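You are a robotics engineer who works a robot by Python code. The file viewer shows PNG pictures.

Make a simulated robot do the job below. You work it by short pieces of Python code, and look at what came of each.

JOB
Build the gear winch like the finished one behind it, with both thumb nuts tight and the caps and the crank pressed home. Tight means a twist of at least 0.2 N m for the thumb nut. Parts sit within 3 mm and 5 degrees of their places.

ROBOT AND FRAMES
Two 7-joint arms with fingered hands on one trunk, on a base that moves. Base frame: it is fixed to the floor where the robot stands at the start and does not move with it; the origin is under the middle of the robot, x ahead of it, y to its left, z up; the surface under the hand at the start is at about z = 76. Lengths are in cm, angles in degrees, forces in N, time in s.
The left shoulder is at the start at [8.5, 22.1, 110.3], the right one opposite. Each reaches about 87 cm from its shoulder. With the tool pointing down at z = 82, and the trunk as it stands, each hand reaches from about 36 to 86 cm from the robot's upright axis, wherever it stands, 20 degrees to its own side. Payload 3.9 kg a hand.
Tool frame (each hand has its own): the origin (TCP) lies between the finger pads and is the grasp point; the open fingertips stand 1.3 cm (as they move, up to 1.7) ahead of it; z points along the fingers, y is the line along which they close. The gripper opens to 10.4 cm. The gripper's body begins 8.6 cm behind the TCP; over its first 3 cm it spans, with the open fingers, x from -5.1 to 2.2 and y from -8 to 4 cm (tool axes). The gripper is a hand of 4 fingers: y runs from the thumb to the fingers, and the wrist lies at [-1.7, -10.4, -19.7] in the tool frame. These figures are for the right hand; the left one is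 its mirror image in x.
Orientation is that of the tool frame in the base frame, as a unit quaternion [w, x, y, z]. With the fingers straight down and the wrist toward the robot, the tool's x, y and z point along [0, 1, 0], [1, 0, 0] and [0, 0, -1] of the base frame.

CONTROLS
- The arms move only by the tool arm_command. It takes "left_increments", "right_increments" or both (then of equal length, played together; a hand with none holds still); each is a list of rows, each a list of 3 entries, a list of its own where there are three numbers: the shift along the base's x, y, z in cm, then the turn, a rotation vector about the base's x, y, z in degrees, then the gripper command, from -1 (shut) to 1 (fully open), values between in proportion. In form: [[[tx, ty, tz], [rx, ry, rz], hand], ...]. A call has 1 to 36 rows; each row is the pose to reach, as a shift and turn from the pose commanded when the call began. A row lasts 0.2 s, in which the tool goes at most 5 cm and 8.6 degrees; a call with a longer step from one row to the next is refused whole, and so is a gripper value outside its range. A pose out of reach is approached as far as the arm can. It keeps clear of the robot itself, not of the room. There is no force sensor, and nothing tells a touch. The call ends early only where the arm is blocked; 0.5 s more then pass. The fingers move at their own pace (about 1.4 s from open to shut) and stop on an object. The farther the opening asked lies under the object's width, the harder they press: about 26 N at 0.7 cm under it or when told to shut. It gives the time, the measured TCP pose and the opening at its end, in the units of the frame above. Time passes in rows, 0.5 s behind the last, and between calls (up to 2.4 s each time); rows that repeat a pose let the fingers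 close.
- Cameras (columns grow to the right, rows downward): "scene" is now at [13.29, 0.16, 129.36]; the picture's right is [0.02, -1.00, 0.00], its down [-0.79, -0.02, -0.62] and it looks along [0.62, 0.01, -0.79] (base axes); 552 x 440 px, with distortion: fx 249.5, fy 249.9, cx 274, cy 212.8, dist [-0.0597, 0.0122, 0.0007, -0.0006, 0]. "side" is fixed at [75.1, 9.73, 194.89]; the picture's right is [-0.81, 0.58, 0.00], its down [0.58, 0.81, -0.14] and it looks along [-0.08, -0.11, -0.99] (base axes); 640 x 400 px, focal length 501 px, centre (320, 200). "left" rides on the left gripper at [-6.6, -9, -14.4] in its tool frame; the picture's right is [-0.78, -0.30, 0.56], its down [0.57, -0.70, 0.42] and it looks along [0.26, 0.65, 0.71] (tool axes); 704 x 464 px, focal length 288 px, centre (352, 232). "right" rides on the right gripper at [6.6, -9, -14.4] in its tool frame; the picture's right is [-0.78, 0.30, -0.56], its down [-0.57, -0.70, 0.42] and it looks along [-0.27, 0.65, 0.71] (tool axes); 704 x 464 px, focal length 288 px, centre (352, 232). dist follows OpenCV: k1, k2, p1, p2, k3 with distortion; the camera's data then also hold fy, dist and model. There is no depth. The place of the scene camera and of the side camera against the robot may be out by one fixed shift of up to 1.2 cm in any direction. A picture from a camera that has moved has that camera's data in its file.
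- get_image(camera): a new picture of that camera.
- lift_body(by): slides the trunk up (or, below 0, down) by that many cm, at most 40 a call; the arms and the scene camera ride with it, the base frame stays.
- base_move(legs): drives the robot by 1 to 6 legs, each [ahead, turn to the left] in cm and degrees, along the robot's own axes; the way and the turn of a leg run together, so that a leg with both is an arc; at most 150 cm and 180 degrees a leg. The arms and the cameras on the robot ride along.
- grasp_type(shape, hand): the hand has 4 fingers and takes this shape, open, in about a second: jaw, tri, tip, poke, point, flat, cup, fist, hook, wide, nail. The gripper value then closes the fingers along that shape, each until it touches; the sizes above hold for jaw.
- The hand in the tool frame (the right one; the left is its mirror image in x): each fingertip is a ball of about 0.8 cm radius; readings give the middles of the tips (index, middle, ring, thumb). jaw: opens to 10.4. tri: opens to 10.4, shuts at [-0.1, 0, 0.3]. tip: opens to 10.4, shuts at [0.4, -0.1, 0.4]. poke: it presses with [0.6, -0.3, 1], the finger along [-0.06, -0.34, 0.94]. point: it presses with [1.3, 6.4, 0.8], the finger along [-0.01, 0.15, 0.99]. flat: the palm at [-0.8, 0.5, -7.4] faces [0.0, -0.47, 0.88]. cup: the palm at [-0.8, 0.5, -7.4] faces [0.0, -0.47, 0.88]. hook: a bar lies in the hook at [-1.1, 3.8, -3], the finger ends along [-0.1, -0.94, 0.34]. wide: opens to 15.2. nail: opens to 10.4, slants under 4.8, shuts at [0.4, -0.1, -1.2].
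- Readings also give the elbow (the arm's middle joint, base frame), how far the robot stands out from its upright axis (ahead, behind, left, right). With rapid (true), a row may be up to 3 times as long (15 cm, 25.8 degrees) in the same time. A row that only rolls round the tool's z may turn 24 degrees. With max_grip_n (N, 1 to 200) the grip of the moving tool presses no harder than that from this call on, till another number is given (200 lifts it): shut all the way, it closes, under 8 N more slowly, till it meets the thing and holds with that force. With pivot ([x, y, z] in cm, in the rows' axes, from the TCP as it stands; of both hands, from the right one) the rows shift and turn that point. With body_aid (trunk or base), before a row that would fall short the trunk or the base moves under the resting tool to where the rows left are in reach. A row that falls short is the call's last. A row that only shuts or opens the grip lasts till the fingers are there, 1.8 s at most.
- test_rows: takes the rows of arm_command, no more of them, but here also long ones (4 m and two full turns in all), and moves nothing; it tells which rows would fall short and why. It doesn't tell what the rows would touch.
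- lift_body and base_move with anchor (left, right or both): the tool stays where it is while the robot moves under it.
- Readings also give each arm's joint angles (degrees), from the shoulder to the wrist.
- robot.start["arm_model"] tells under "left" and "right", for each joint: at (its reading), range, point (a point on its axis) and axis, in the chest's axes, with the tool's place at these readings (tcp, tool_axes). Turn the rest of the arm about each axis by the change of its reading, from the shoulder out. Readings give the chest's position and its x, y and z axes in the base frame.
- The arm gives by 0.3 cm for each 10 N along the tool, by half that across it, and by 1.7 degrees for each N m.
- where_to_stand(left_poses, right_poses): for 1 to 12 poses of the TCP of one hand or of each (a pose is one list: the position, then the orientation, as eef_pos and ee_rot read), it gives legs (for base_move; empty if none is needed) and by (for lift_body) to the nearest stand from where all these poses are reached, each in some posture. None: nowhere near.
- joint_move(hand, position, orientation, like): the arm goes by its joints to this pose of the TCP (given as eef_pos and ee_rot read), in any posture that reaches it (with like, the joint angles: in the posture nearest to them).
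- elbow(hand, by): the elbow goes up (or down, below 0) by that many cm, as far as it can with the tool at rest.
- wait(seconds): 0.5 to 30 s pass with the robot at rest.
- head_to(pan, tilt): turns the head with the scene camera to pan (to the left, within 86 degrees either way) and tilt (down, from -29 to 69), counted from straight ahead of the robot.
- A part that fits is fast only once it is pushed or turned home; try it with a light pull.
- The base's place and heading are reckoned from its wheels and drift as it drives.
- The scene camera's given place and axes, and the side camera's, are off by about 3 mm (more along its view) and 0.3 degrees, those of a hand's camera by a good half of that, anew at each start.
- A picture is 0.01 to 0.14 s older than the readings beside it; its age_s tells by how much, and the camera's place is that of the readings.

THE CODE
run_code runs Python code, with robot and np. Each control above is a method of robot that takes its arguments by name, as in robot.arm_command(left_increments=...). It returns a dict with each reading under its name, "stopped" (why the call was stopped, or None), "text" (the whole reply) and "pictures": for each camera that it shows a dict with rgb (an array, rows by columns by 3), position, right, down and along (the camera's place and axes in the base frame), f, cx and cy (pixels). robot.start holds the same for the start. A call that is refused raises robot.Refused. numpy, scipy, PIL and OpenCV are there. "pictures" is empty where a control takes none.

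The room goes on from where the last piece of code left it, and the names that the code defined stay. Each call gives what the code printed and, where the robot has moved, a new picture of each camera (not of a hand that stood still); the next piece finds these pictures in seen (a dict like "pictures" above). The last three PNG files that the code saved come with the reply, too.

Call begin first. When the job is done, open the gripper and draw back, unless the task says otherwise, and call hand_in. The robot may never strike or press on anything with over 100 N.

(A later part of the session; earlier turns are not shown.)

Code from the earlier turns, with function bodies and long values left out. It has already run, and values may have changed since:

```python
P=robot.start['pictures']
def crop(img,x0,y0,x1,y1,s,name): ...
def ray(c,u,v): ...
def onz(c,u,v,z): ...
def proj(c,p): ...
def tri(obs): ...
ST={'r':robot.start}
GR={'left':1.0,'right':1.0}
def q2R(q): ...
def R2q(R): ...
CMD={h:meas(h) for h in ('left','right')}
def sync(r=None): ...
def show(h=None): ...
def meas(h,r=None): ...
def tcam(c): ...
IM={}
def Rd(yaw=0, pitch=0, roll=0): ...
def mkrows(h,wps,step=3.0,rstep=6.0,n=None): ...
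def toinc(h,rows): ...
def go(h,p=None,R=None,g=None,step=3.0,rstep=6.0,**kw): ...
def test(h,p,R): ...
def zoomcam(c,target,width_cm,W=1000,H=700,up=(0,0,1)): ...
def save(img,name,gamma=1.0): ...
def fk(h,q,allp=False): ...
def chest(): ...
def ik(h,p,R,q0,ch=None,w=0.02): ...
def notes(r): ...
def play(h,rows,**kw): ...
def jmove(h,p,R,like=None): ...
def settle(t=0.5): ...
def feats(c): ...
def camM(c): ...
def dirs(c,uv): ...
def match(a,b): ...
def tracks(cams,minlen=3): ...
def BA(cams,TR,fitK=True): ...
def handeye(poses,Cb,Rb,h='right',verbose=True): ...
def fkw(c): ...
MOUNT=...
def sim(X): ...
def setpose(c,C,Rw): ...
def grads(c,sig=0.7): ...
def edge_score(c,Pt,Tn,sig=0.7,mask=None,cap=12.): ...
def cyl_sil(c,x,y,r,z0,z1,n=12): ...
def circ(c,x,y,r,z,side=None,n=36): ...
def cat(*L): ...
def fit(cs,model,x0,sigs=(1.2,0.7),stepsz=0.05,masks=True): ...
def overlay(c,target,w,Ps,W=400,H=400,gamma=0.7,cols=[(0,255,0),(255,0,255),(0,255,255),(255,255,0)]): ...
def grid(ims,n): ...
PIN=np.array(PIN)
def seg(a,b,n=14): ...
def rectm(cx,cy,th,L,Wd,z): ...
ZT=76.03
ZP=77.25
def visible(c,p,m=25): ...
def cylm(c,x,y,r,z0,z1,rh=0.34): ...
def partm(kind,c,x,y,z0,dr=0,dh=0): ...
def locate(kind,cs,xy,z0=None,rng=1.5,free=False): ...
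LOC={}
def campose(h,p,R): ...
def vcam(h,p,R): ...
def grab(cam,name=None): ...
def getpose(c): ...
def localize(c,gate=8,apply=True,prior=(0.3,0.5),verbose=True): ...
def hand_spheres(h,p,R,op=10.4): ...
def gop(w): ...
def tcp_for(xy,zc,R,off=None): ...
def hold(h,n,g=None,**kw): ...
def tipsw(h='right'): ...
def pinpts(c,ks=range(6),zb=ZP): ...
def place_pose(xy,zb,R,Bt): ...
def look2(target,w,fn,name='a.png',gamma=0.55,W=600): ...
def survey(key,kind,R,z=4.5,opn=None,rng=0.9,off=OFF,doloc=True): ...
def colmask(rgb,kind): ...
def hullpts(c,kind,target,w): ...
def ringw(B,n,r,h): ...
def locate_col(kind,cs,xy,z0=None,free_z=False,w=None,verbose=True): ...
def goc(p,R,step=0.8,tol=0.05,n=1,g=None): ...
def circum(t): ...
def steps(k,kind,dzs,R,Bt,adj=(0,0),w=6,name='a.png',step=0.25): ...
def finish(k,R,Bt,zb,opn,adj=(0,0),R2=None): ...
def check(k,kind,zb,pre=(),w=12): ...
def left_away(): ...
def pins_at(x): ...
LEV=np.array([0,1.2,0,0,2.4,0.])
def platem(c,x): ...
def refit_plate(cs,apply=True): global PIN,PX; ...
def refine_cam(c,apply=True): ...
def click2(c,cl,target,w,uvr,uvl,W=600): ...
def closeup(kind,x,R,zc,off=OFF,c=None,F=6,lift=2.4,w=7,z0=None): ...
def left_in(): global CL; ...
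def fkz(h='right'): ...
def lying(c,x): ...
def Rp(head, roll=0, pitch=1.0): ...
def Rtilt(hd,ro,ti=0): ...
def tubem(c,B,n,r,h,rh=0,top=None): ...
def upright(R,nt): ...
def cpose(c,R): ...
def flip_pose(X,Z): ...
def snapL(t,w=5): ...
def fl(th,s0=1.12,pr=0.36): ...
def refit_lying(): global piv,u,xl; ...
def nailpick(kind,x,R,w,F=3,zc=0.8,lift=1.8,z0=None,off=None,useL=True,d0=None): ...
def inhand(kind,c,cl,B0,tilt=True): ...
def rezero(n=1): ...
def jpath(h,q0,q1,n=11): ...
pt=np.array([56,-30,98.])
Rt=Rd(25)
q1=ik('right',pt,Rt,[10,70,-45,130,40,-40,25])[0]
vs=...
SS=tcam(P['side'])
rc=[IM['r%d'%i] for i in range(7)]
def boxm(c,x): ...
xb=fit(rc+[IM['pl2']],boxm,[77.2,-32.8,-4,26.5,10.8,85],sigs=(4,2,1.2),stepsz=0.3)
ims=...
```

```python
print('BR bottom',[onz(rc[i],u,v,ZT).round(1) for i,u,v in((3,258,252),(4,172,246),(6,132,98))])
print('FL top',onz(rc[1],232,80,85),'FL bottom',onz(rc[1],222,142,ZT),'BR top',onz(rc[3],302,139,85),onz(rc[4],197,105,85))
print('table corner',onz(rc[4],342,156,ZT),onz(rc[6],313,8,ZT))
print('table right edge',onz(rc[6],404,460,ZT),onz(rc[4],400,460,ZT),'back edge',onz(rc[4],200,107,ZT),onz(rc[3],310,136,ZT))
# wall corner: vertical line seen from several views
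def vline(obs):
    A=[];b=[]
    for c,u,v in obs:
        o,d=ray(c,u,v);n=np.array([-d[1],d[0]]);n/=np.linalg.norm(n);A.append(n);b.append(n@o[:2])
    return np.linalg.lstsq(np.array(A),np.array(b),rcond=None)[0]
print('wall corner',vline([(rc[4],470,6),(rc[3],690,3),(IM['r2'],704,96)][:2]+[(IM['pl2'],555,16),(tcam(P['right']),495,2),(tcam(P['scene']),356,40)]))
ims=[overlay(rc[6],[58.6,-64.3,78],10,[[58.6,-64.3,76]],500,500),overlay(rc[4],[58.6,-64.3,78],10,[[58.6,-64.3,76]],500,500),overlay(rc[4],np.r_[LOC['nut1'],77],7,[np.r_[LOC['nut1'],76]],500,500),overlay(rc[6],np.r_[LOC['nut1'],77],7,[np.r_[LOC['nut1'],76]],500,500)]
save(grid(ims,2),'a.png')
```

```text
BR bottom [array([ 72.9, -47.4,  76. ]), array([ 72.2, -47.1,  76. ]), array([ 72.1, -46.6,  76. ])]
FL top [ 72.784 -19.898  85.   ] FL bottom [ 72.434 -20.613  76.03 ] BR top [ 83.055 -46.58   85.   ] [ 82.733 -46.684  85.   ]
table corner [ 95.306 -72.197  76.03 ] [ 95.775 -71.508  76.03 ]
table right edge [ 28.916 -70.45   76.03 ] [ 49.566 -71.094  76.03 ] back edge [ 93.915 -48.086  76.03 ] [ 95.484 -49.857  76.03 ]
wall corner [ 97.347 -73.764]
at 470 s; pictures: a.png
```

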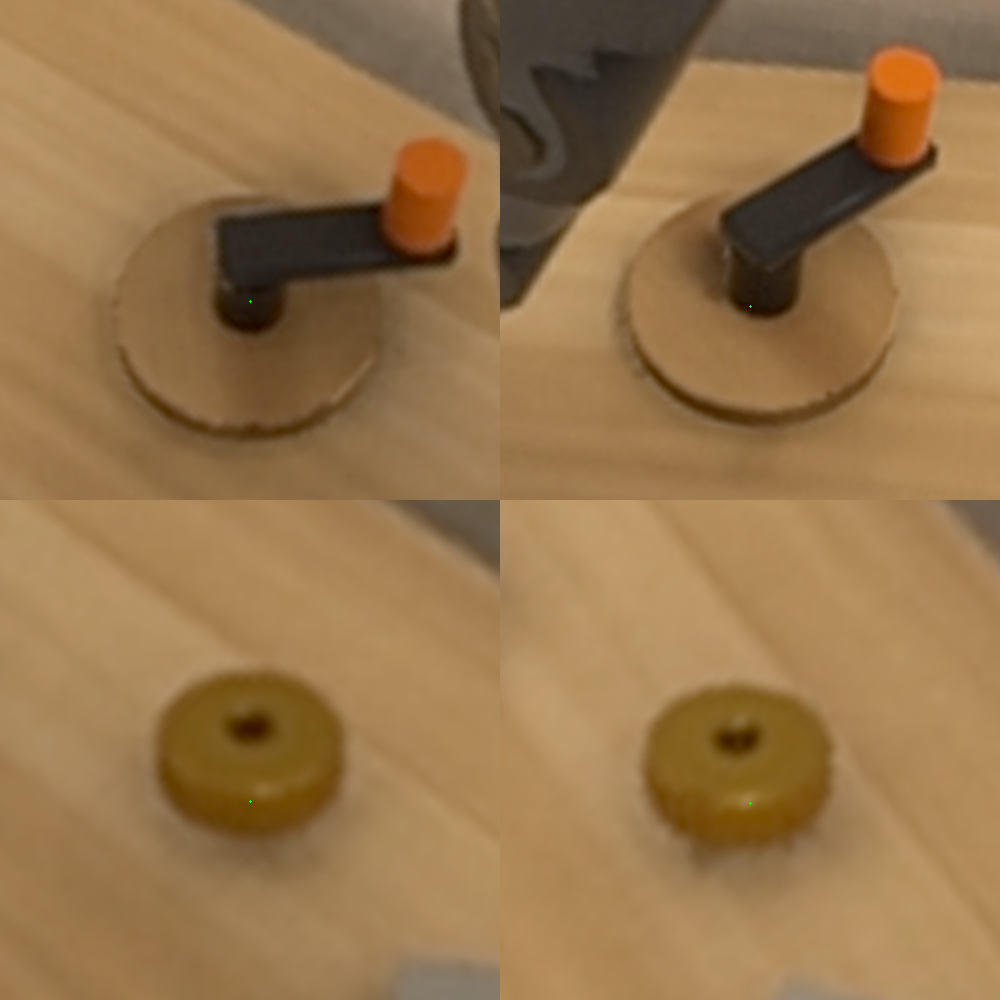

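```python
_loc=localize
def localize(c,gate=8,apply=True,prior=(0.3,0.5),verbose=True,minin=35):
    C0=getpose(c); import io,contextlib
    buf=io.StringIO()
    with contextlib.redirect_stdout(buf): o=_loc(c,gate,True,prior,True)
    t=buf.getvalue()
    n=int(t.split('inl')[1].split('/')[0]) if 'inl' in t else 0
    if n<(minin if c['hand']=='right' else 15):
        setpose(c,*C0);c.pop('true',None)
        if verbose: print('loc skipped',n)
        return None
    if verbose: print(t.strip())
    if not apply: setpose(c,*C0);c.pop('true',None)
    return o
def refine(kind,cs,x,z0=None):
    z0=ZT if z0 is None else z0
    return fit(cs,lambda c,x:partm(kind,c,x[0],x[1],z0),x[:2],masks=False)
RG=Rd(-60,3);x=LOC['grey2']
p=tcp_for(x,ZT+1.25,RG);print(test('right',p,RG),ik('right',p,RG,ST['r']['right_joint angles']))
hold('right',1,gop(2.1))
go('right',tcp_for(x+[-6,0],90,RG),RG,step=2.5,rstep=5);show('right');settle();c0=grab('right');localize(c0)
go('right',tcp_for(x+[-1,0],ZT+6,RG),RG,step=1.5);settle();c1=grab('right');localize(c1);show('right')
print(x,refine('grey',[c0],x),refine('grey',[c1],x));x=refine('grey',[c0,c1],x);LOC['grey2']=x
save(grid([overlay(cc,np.r_[x[:2],77],9,[partm('grey',cc,*x[:2],ZT)[0]],450,450,0.55) for cc in(c0,c1)],2),'a.png')
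```

```text
every row is in reach
right fingertips at the last pose, as now bent (base frame): [[77.4, -3.1, 77.3], [76.2, -4.7, 77.3], [73.2, -4.8, 83.0], [74.7, -2.2, 77.2]] (array([ 37.095,  20.22 , -33.63 ,  48.039,  -3.452, -70.219,  91.936]), np.float64(0.00015961417282447883), np.float64(0.0006223919476949696), array([ 27.473, -28.505, 104.511]), np.float64(43.21962332451055))
right pos [ 62.158 -33.15   90.48 ] dev [-0.058  0.053  0.139] drot [0.15  0.104 0.045] open 2.23 elbow [37.33, -26.11, 107.24] j [30.6, 42.4, -38.7, 91.6, 12.1, -95.1, 95.1]
loc skipped 0
loc skipped 0
right pos [ 67.285 -33.063  82.49 ] dev [0.069 0.14  0.119] drot [0.15  0.104 0.045] open 2.23 elbow [38.62, -20.15, 106.58] j [37.7, 32.7, -44.9, 65.6, 10.0, -79.9, 96.5]
[ 68.223 -33.416] [ 68.212 -33.314] [ 68.03  -33.292]
at 476 s; pictures: scene, right, side, a.png
```

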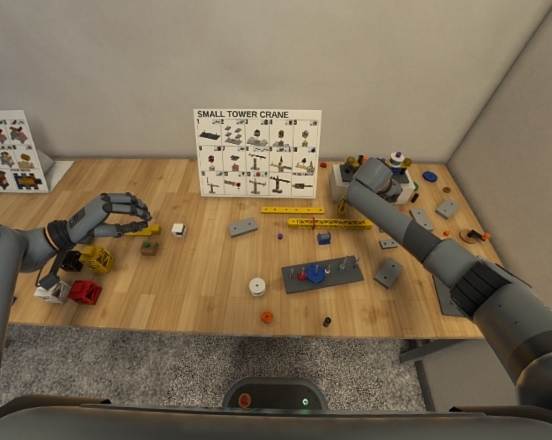

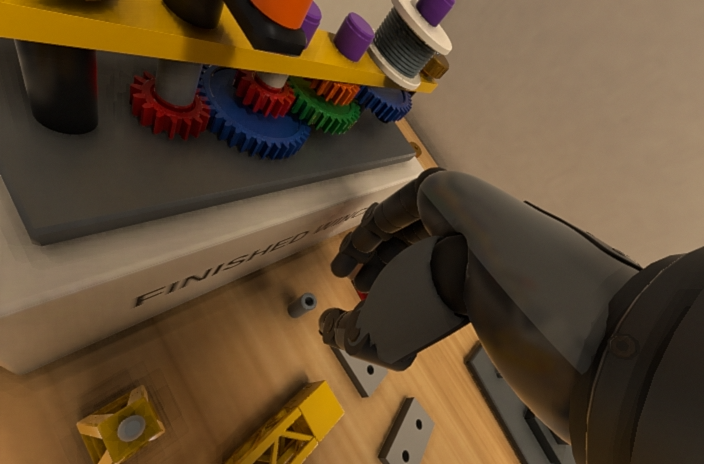

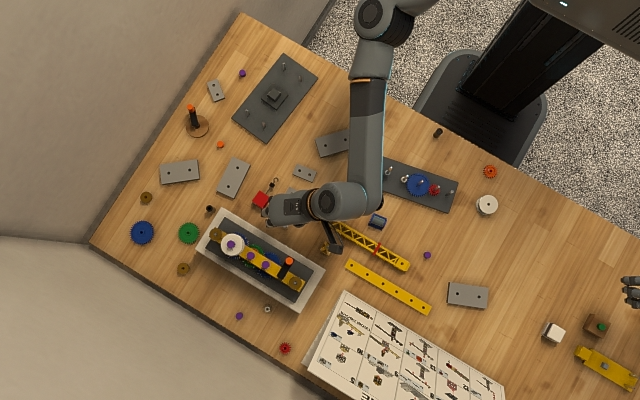

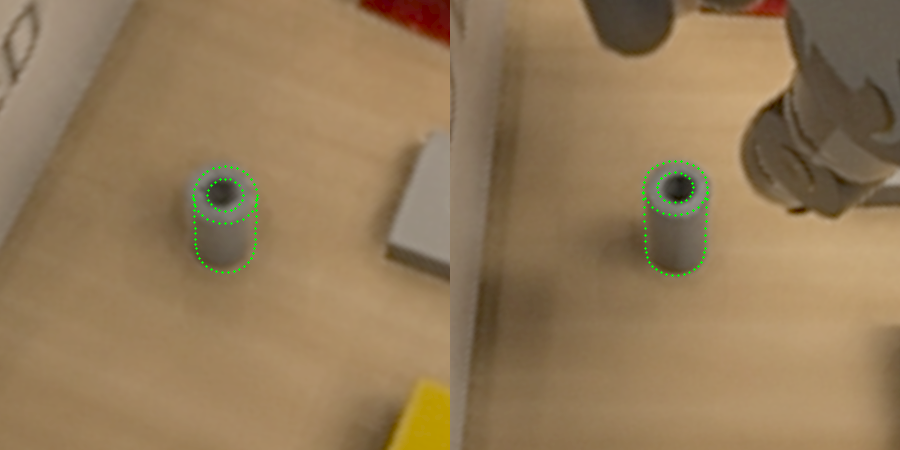

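```python
f1=IM['fw1'];f2=IM['fw2']
hp,e=tri([(f1,161,153),(f2,266,85),(rc[1],354,45)]);print('handle top',hp,e)
nl,e=tri([(f1,115,158),(rc[1],325,34),(f2,211,70)]);print('left nut',nl,e)
dc,e=tri([(f1,285,229),(rc[3],950-704,33),(f2,318,218)]);print('drum cap',dc,e)
nr,e=tri([(f1,302,270),(rc[3],992-704,102),(rc[4],153,513-464)]);print('right nut',nr,e)
print('cam at pick',tcp_for(x,ZT+1.25,RG)+RG.apply(MOUNT['right'][0]))
```

```text
handle top [ 74.806 -26.984  94.991] [array([ 4.9, -0.7]), array([-2.8, -2.2]), array([-1.3,  1.2])]
left nut [ 77.658 -23.835  91.921] [array([ 2.5, -0.9]), array([0.5, 1.8]), array([-2.3, -2.3])]
drum cap [ 77.652 -38.863  94.692] [array([ 3.4, -0.2]), array([-1. ,  1.2]), array([-2.3, -1.6])]
right nut [ 78.387 -43.067  91.473] [array([0.2, 0.5]), array([-0.7, -0.5]), array([ 0.4, -0.5])]
cam at pick [ 69.031 -21.61   91.556]
at 476 s; pictures: none, as the robot has not moved
```

```python
x=np.array([68.05,-33.3])
go('right',tcp_for(x,ZT+3.2,RG),RG,step=1.0);c0=grab('right');x=refine('grey',[c0],x);print(x)
go('right',tcp_for(x,ZT+1.25,RG),RG,step=0.6);show('right');c1=grab('right');x1=refine('grey',[c1],x);print(x1)
if np.linalg.norm(x1-x)>0.06 and np.linalg.norm(x1-x)<0.3: x=x1;go('right',tcp_for(x,ZT+1.25,RG),RG)
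hold('right',1,-1,max_grip_n=5);r=hold('right',3);print(r['right_fingertips'],circum(r['right_fingertips']))
go('right',CMD['right'][0]+[0,0,2.4],step=0.6);c2=grab('right');print(ST['r']['right_fingertips'])
save(grid([overlay(cc,np.r_[x[:2],77+dz],7,[partm('grey',cc,*x[:2],ZT+dz)[0]],450,450,0.55) for cc,dz in((c0,0),(c1,0),(c2,2.4))],3),'a.png')
```

```text
[ 68.182 -33.205]
right pos [ 68.09  -32.871  77.59 ] dev [-0.085  0.121 -0.031] drot [0.15  0.104 0.045] open 2.23 elbow [38.44, -17.12, 106.71] j [40.3, 27.6, -49.5, 52.1, 10.0, -71.3, 99.3]
[ 68.208 -33.328]
[[0.69, 0.89, 0.36], [-1.17, 0.95, 0.46], [-2.91, -0.66, -5.99], [-0.07, -1.22, 0.3]] (array([-0.268,  0.043]), np.float64(1.2787567760735925))
[[0.69, 0.89, 0.36], [-1.17, 0.95, 0.46], [-2.91, -0.66, -5.99], [-0.07, -1.22, 0.3]]
at 483 s; pictures: scene, right, side, a.png
```

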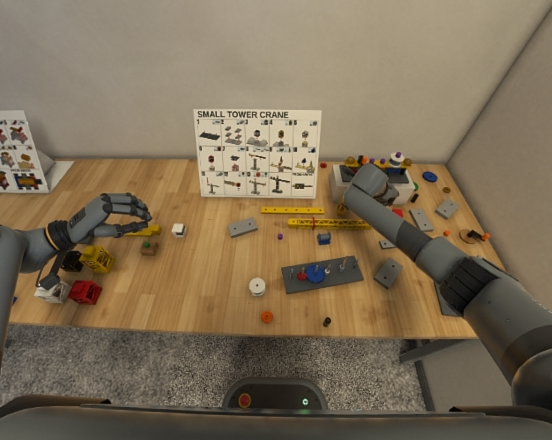

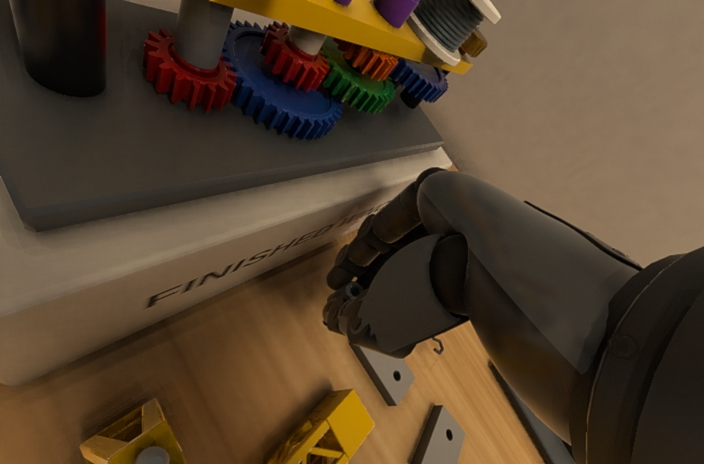

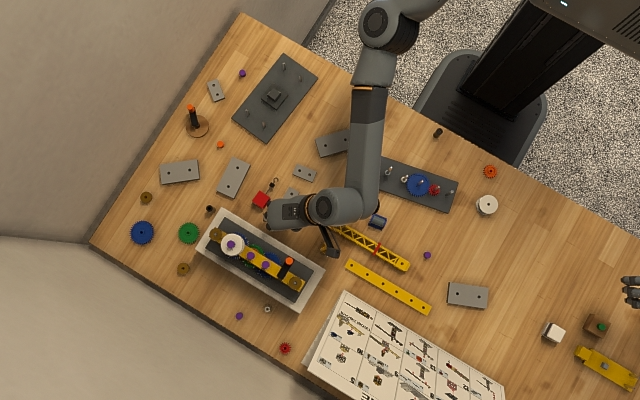

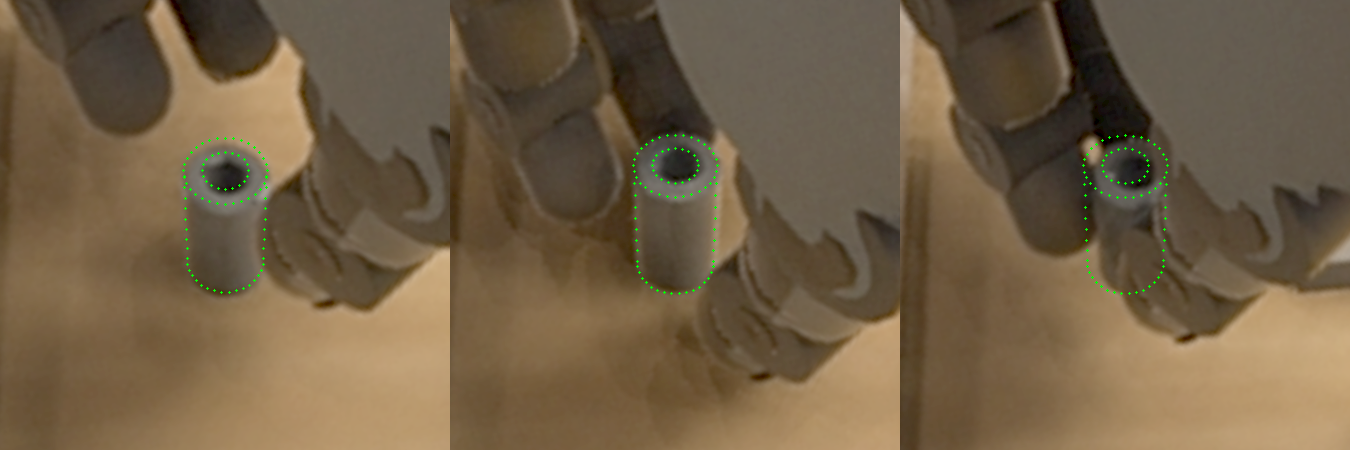

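```python
Bt=np.array([-0.2,0.07,1.6])
go('right',CMD['right'][0]+[-1,0,5],step=1.5);go('right',CMD['right'][0]+[-7,0,5],step=2)
RG=Rd(25,2.5)
go('right',place_pose(PIN[1],87.5,RG,Bt),RG,step=2.5,rstep=5)
cl=left_in()
go('right',place_pose(PIN[1],PIN[1,2]+0.6,RG,Bt),RG,step=1.2);settle();show('right');print(circum(ST['r']['right_fingertips']))
x=PIN[1]
c,cl=look2(x+[0,0,1.2],6,lambda cc:[partm('grey',cc,*x[:2],x[2]+0.6)[0],pinpts(cc)]);refit_plate([c,cl],False)
```

```text
loc left inl 16 / 23 tcp dev [-0.189 -0.072  0.117] rot [ 0.053 -0.121 -0.18 ]
[0.003]
right pos [43.296 -7.353 85.07 ] dev [-0.004 -0.239  0.125] drot [-0.055  0.01  -0.175] open 0.28 elbow [31.99, -33.66, 106.64] j [16.5, 52.8, -62.6, 127.5, 4.6, -58.9, 56.4]
(array([-0.196,  0.011]), np.float64(1.1727390376271576))
loc right inl 164 / 193 tcp dev [ 0.004 -0.271  0.088] rot [-0.024  0.007 -0.204]
plate [-0.002 -0.015  0.098]
at 495 s; pictures: scene, right, left, side, a.png
```

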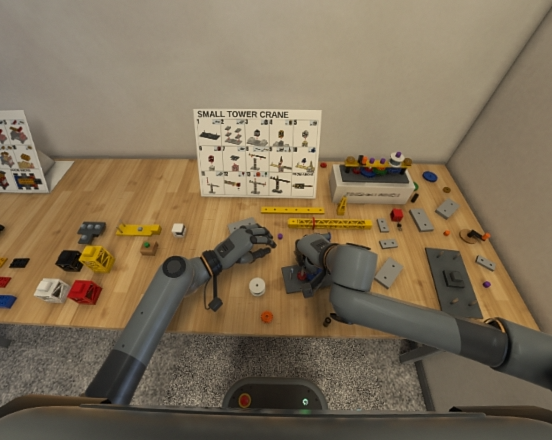

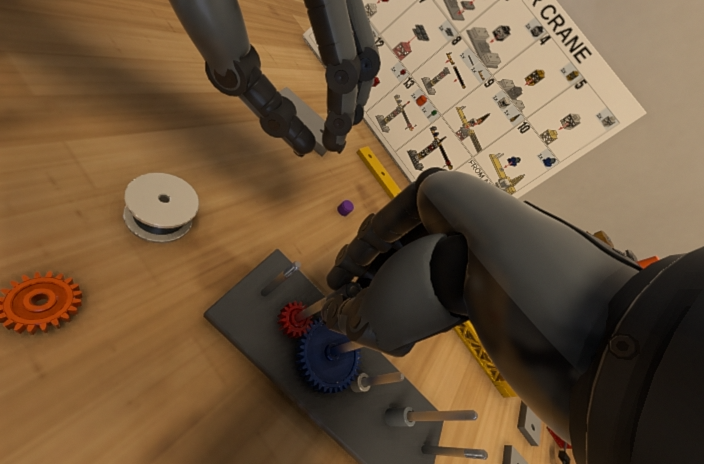

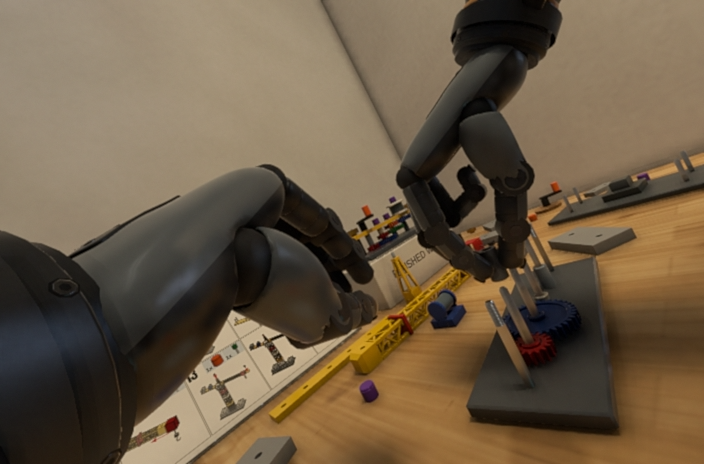

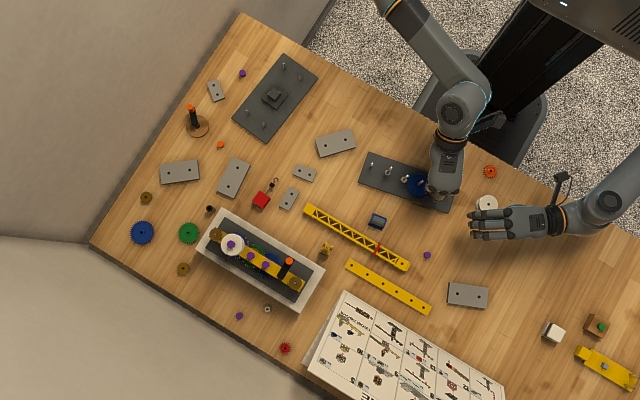

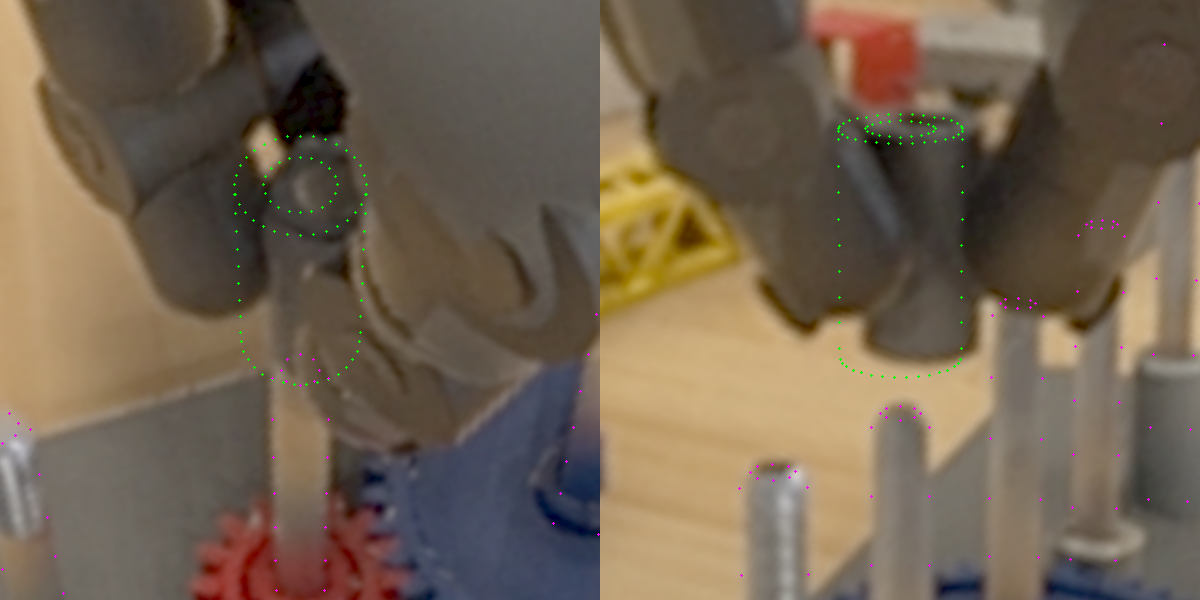

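```python
pt=click2(c,cl,x+[0,0,1.2],6,(322,188),(918,128));print(pt-x)
Bt=CMD['right'][1].inv().apply(pt-[0,0,2.3]-CMD['right'][0]);print(Bt)
go('right',place_pose(x,x[2]+0.25,RG,Bt),RG,step=0.2)
c,cl=look2(x+[0,0,1.2],6,lambda cc:[partm('grey',cc,*x[:2],x[2]+0.25)[0],pinpts(cc)])
```

```text
pt [43.436 -7.435 85.69 ] res [array([0.5, 1.1]), array([-0.9, -0.7])]
[-0.075 -0.199  2.94 ]
[-0.348 -0.08   1.553]
loc right inl 165 / 187 tcp dev [ 0.042 -0.105  0.095] rot [-0.078 -0.051 -0.264]
at 496 s; pictures: scene, right, side, a.png
```

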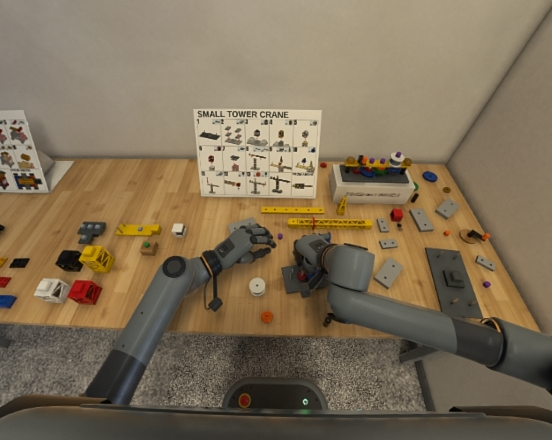

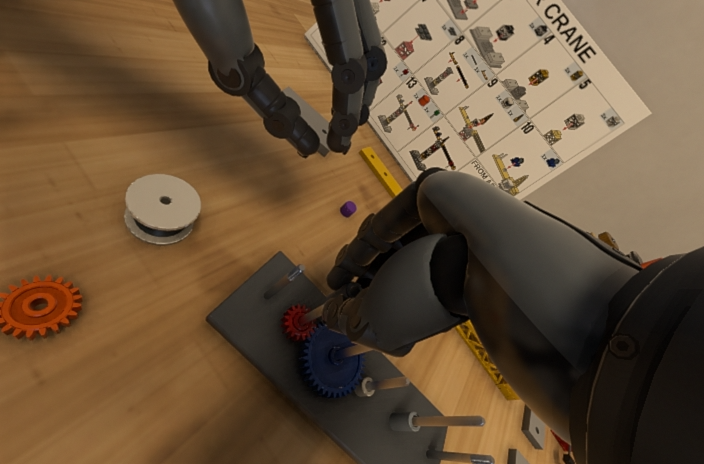

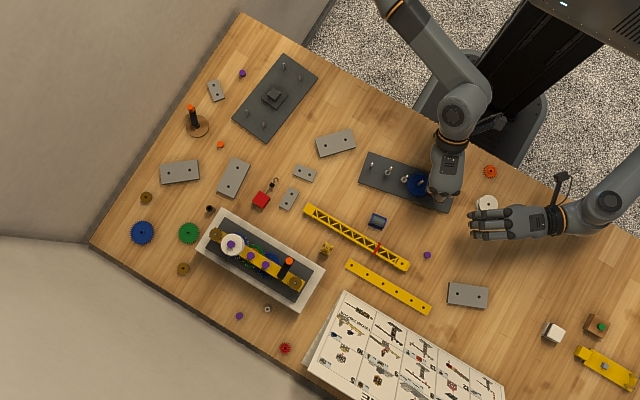

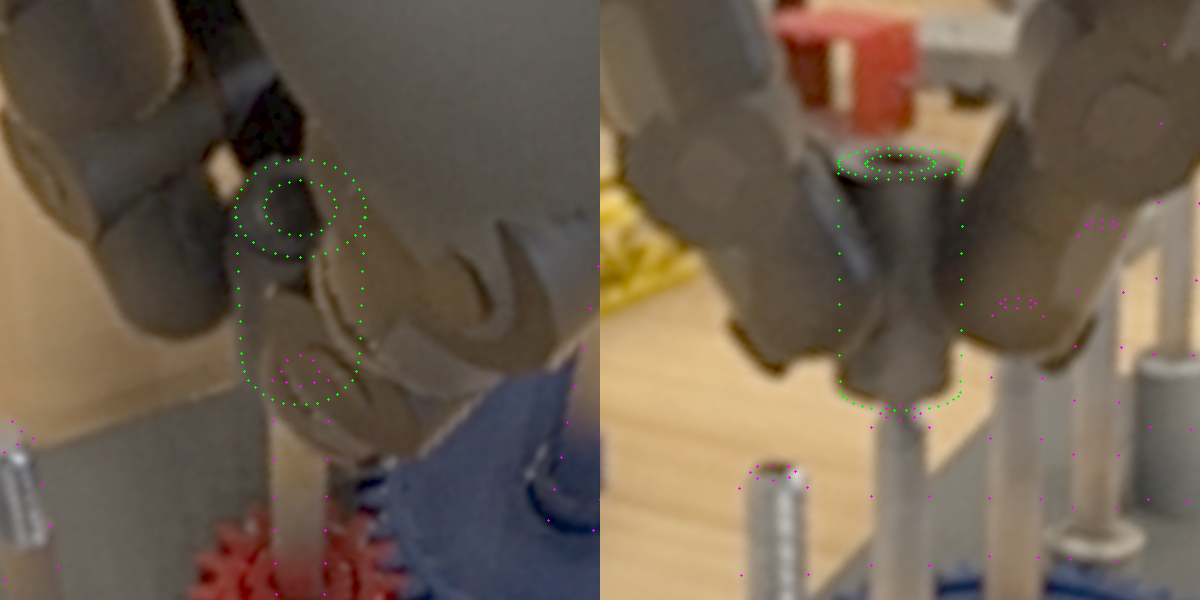

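```python
adj=np.array([-0.03,-0.06])
steps(1,'grey',(-0.2,-0.7,-1.4),RG,Bt,adj=adj,w=6,step=0.2)
```

```text
-0.2 [[0.73, 0.73, 0.44], [-1.09, 0.77, 0.41], [-3.04, -0.53, -6.29], [-0.01, -1.26, 0.3]] (array([-0.198, -0.058]), np.float64(1.216974067638095))
loc right inl 166 / 197 tcp dev [ 0.043 -0.057  0.085] rot [-0.042 -0.05  -0.22 ]
-0.7 [[0.73, 0.73, 0.44], [-1.09, 0.77, 0.41], [-3.04, -0.53, -6.29], [-0.01, -1.26, 0.3]] (array([-0.198, -0.058]), np.float64(1.216974067638095))
loc right inl 188 / 214 tcp dev [ 0.042 -0.068  0.044] rot [-0.043 -0.01  -0.223]
-1.4 [[0.73, 0.73, 0.44], [-1.09, 0.77, 0.41], [-3.04, -0.53, -6.29], [0.02, -1.07, 0.32]] (array([-0.195,  0.055]), np.float64(1.145355274040853))
loc right inl 172 / 196 tcp dev [ 0.01  -0.08   0.054] rot [-0.036 -0.038 -0.214]
at 499 s; pictures: scene, right, side, a.png
```

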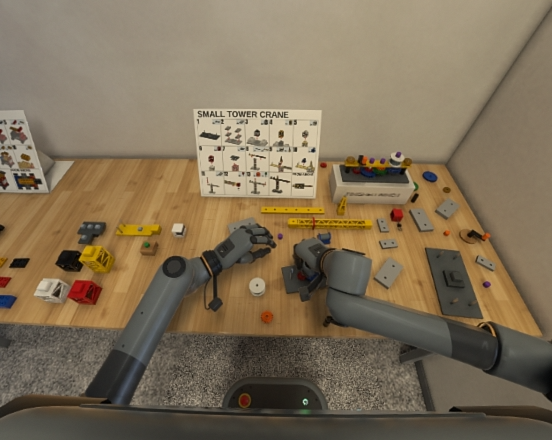

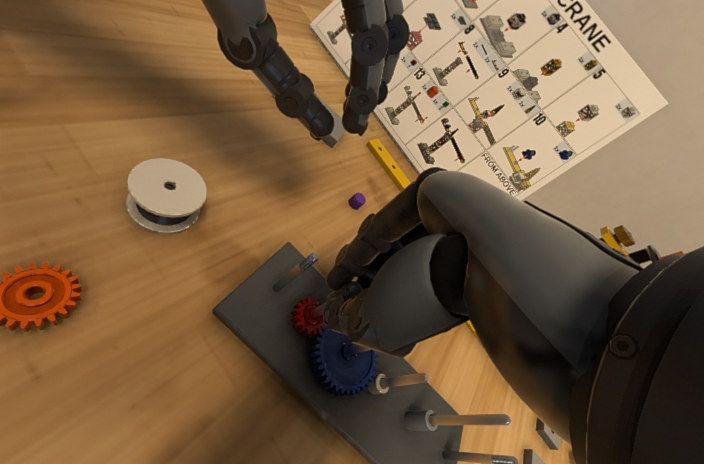

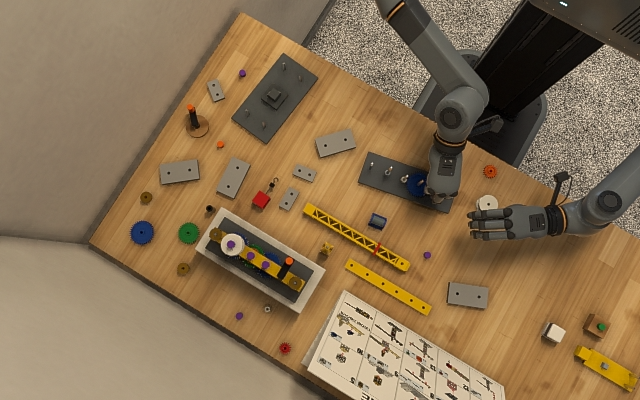

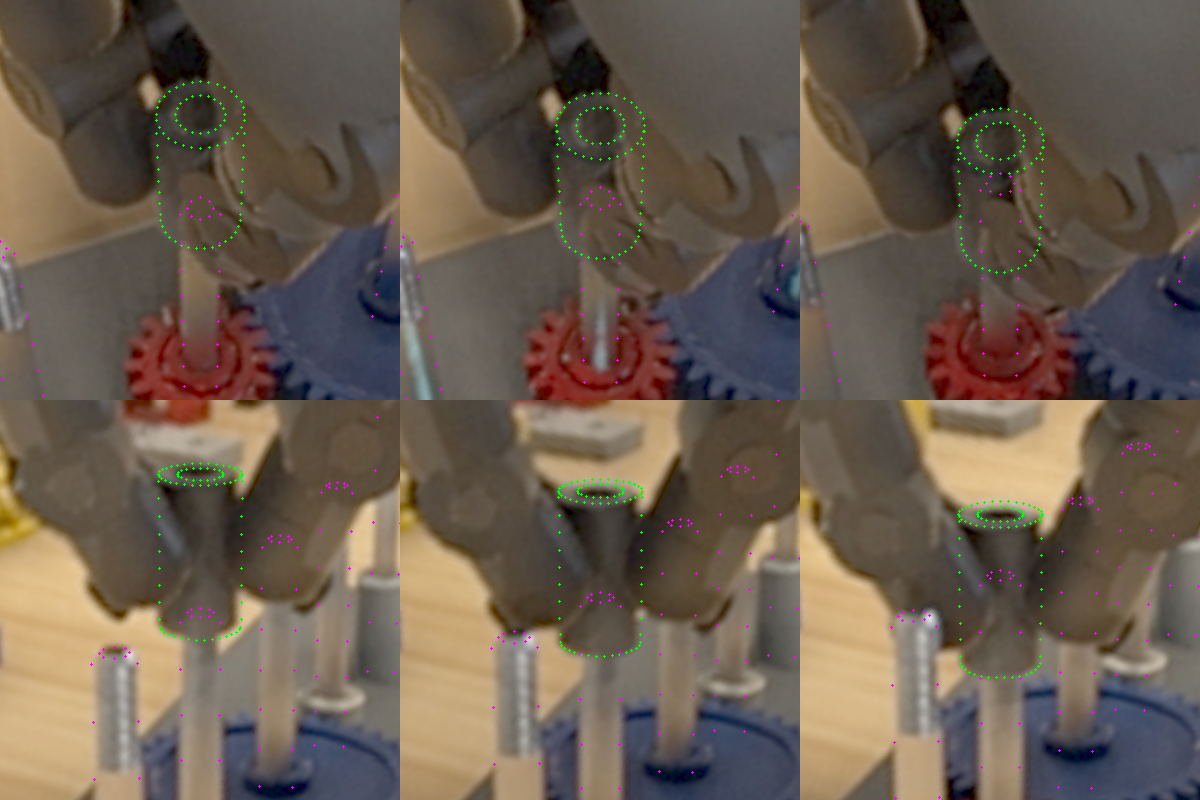

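```python
pre=finish(1,RG,Bt,ZP+1.2+0.7,1.8,adj=adj)
c,cl=check(1,'grey',ZP+1.2,pre);LEV[1]=3.6;refit_plate([c,cl])
RG=Rd(35,3);x=LOC['blackpost1'];p=tcp_for(x,ZT+1.7,RG)
print(test('right',p,RG),ik('right',p,RG,ST['r']['right_joint angles']))
```

```text
loc right inl 186 / 220 tcp dev [ 0.033 -0.065  0.026] rot [ 0.006 -0.054 -0.235]
loc right inl 177 / 208 tcp dev [ 0.093 -0.111 -0.044] rot [-0.143 -0.161 -0.223]
plate [ 0.008 -0.012  0.043]
every row is in reach
right fingertips at the last pose, as now bent (base frame): [[33.5, 2.3, 77.7], [35.2, 1.3, 77.7], [35.4, -2.0, 83.4], [32.4, -1.1, 77.7]] (array([  3.783,  71.268, -74.336, 128.528, -23.158, -35.716,  70.955]), np.float64(0.0010698369655041747), np.float64(0.0016844149278680443), array([  8.95 , -48.706, 112.83 ]), np.float64(15.47171393863897))
at 506 s; pictures: scene, right, side, a.png
```

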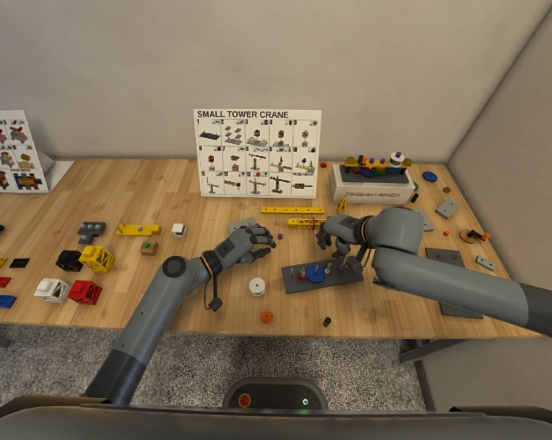

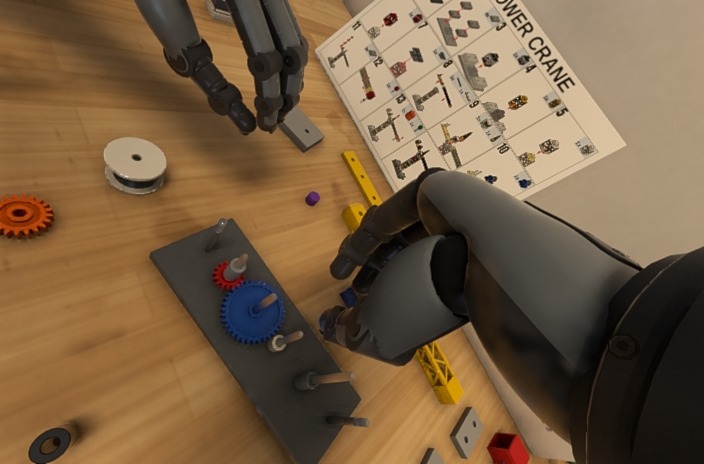

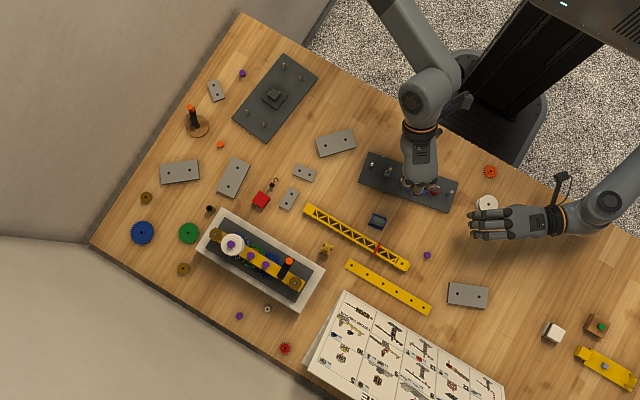

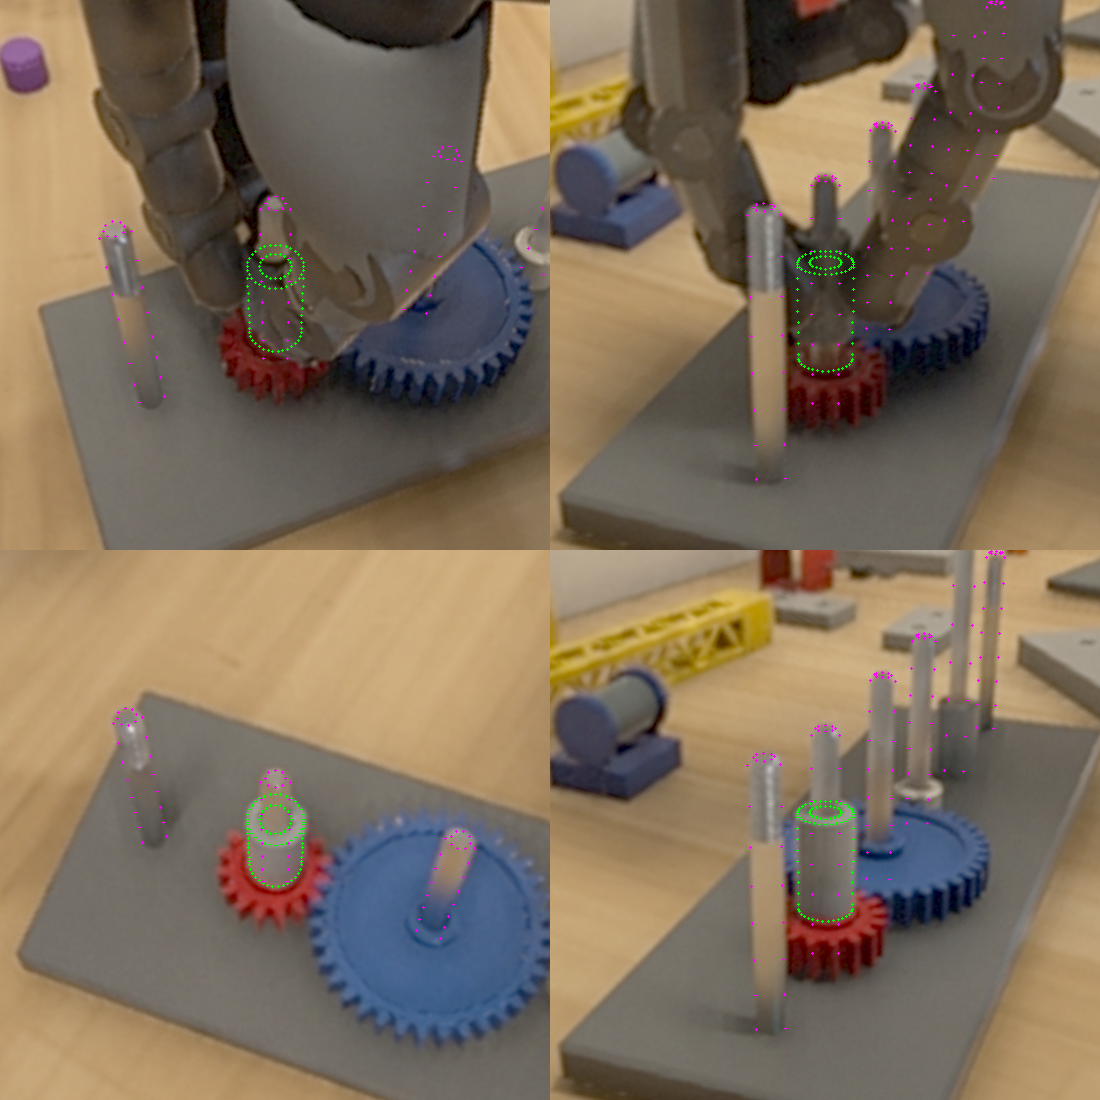

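```python
hold('right',1,gop(2.6))
go('right',[35.5,-14,86],RG,step=1.5);show('right');settle();c0=grab('right');localize(c0)
x=refine('post',[c0],LOC['blackpost1']);print(x,LOC['blackpost1'])
go('right',tcp_for(x,ZT+5,RG),RG,step=1.0);settle();c1=grab('right');o=localize(c1);x=refine('post',[c0,c1],x);print(x);show('right')
c2=goc(tcp_for(x,ZT+1.6,RG),RG,step=0.7);print(refine('post',[c2],x))
save(grid([overlay(cc,np.r_[x[:2],78],8,[partm('post',cc,*x[:2],ZT)[0]],450,450,0.55) for cc in(c0,c1,c2)],3),'a.png')
```

```text
right pos [ 35.55  -14.076  85.95 ] dev [ 0.05  -0.076 -0.05 ] drot [-0.405 -0.098 -0.176] open 2.31 elbow [27.41, -42.15, 114.77] j [-0.5, 74.3, -55.9, 140.4, 2.3, -42.0, 51.0]
loc right inl 181 / 210 tcp dev [ 0.069 -0.079 -0.034] rot [-0.316  0.092 -0.241]
[ 30.945 -12.985] [ 30.919 -12.977]
loc right inl 171 / 209 tcp dev [ 0.098  0.015 -0.037] rot [-0.294  0.056 -0.26 ]
[ 30.944 -12.969]
right pos [ 30.788 -12.958  81.37 ] dev [ 0.055  0.052 -0.001] drot [-0.332 -0.01  -0.173] open 2.31 elbow [23.16, -42.64, 111.59] j [-10.5, 67.9, -58.6, 135.7, -12.5, -39.6, 52.6]
loc right inl 175 / 215 tcp dev [ 0.154 -0.112  0.121] rot [-0.306  0.143 -0.207]
loc right inl 187 / 223 tcp dev [ 0.051 -0.099  0.076] rot [-0.337  0.093 -0.233]
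[ 30.999 -12.938]
at 513 s; pictures: scene, right, side, a.png
```

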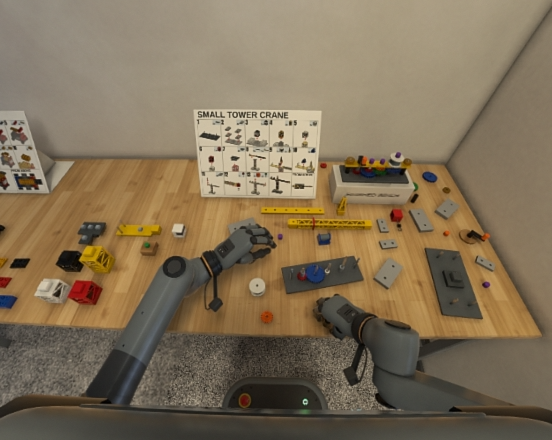

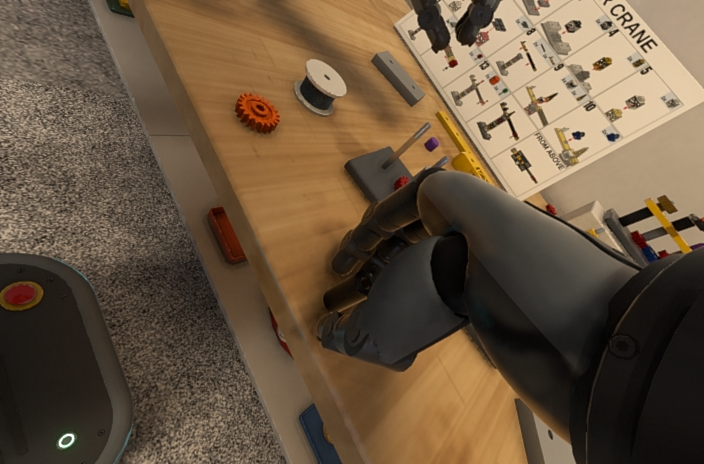

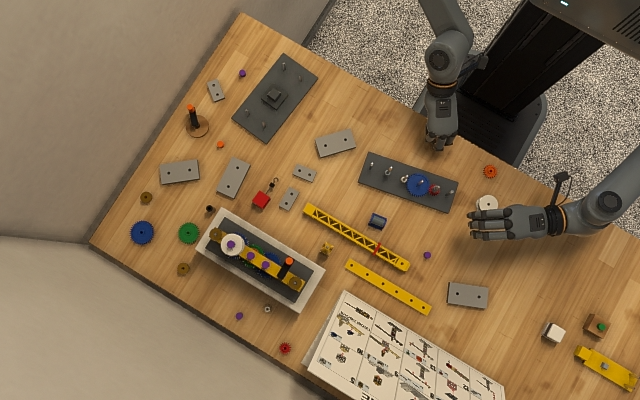

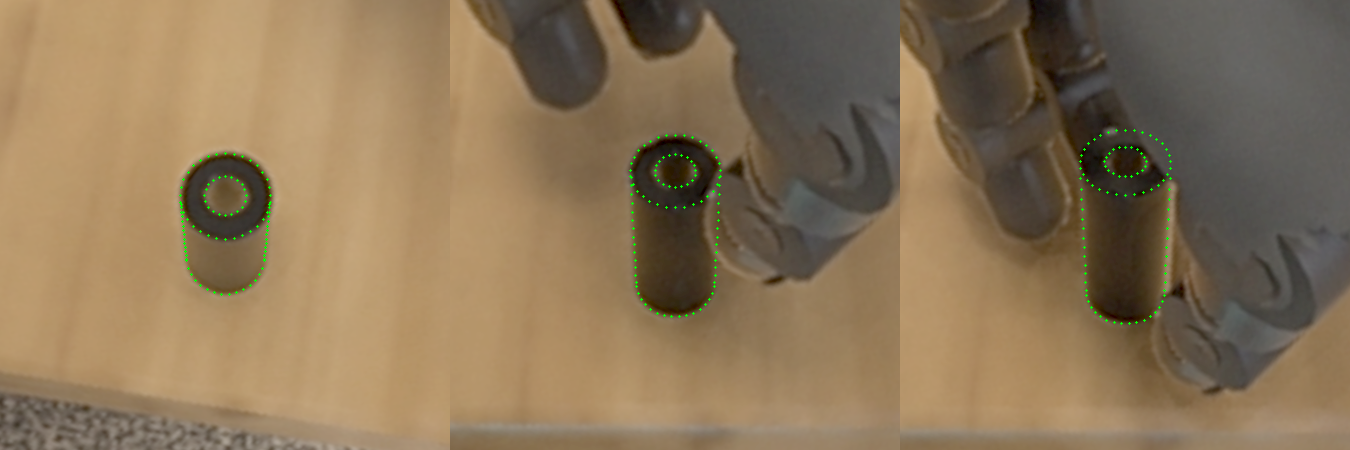

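```python
import inspect
x=np.array([30.95,-12.96]);RG=CMD['right'][1]
c0=grab('right');localize(c0)
hold('right',1,-1,max_grip_n=5); r=hold('right',3); print(r['right_opening'],r['right_fingertips'],circum(r['right_fingertips']))
c1=grab('right');localize(c1)
go('right',CMD['right'][0]+[0,0,0.4],step=0.2);go('right',CMD['right'][0]+[0.5,0,1.6],step=0.8);print(ST['r']['right_fingertips'],circum(ST['r']['right_fingertips']))
c2=grab('right');localize(c2)
save(grid([overlay(cc,np.r_[x+[dx,0],ZT+1.8+dz],7,[partm('post',cc,x[0]+dx,x[1],ZT+dz)[0]],450,450,0.55) for cc,dx,dz in((c0,0,0),(c1,0,0),(c2,0.5,2.0))],3),'a.png');show('right')
```

```text
loc right inl 183 / 223 tcp dev [ 0.068 -0.087  0.072] rot [-0.364  0.084 -0.248]
0.6 [[0.79, 1.25, 0.4], [-1.05, 1.19, 0.48], [-2.99, -0.65, -6.24], [-0.04, -1.24, 0.32]] (array([-0.095,  0.162]), np.float64(1.4029295063071572))
loc right inl 194 / 229 tcp dev [ 0.058 -0.06   0.05 ] rot [-0.36   0.087 -0.268]
[[0.79, 1.25, 0.4], [-1.05, 1.19, 0.48], [-3.02, -0.6, -6.33], [-0.04, -1.24, 0.32]] (array([-0.095,  0.162]), np.float64(1.4029295063071572))
loc right inl 179 / 220 tcp dev [ 0.041 -0.12   0.133] rot [-0.335  0.166 -0.168]
right pos [ 31.055 -12.922  79.78 ] dev [-0.039 -0.028 -0.082] drot [-0.171  0.006 -0.169] open 0.6 elbow [22.86, -41.9, 110.99] j [-10.4, 65.5, -58.7, 132.6, -12.9, -38.4, 51.8]
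at 517 s; pictures: scene, right, side, a.png
```

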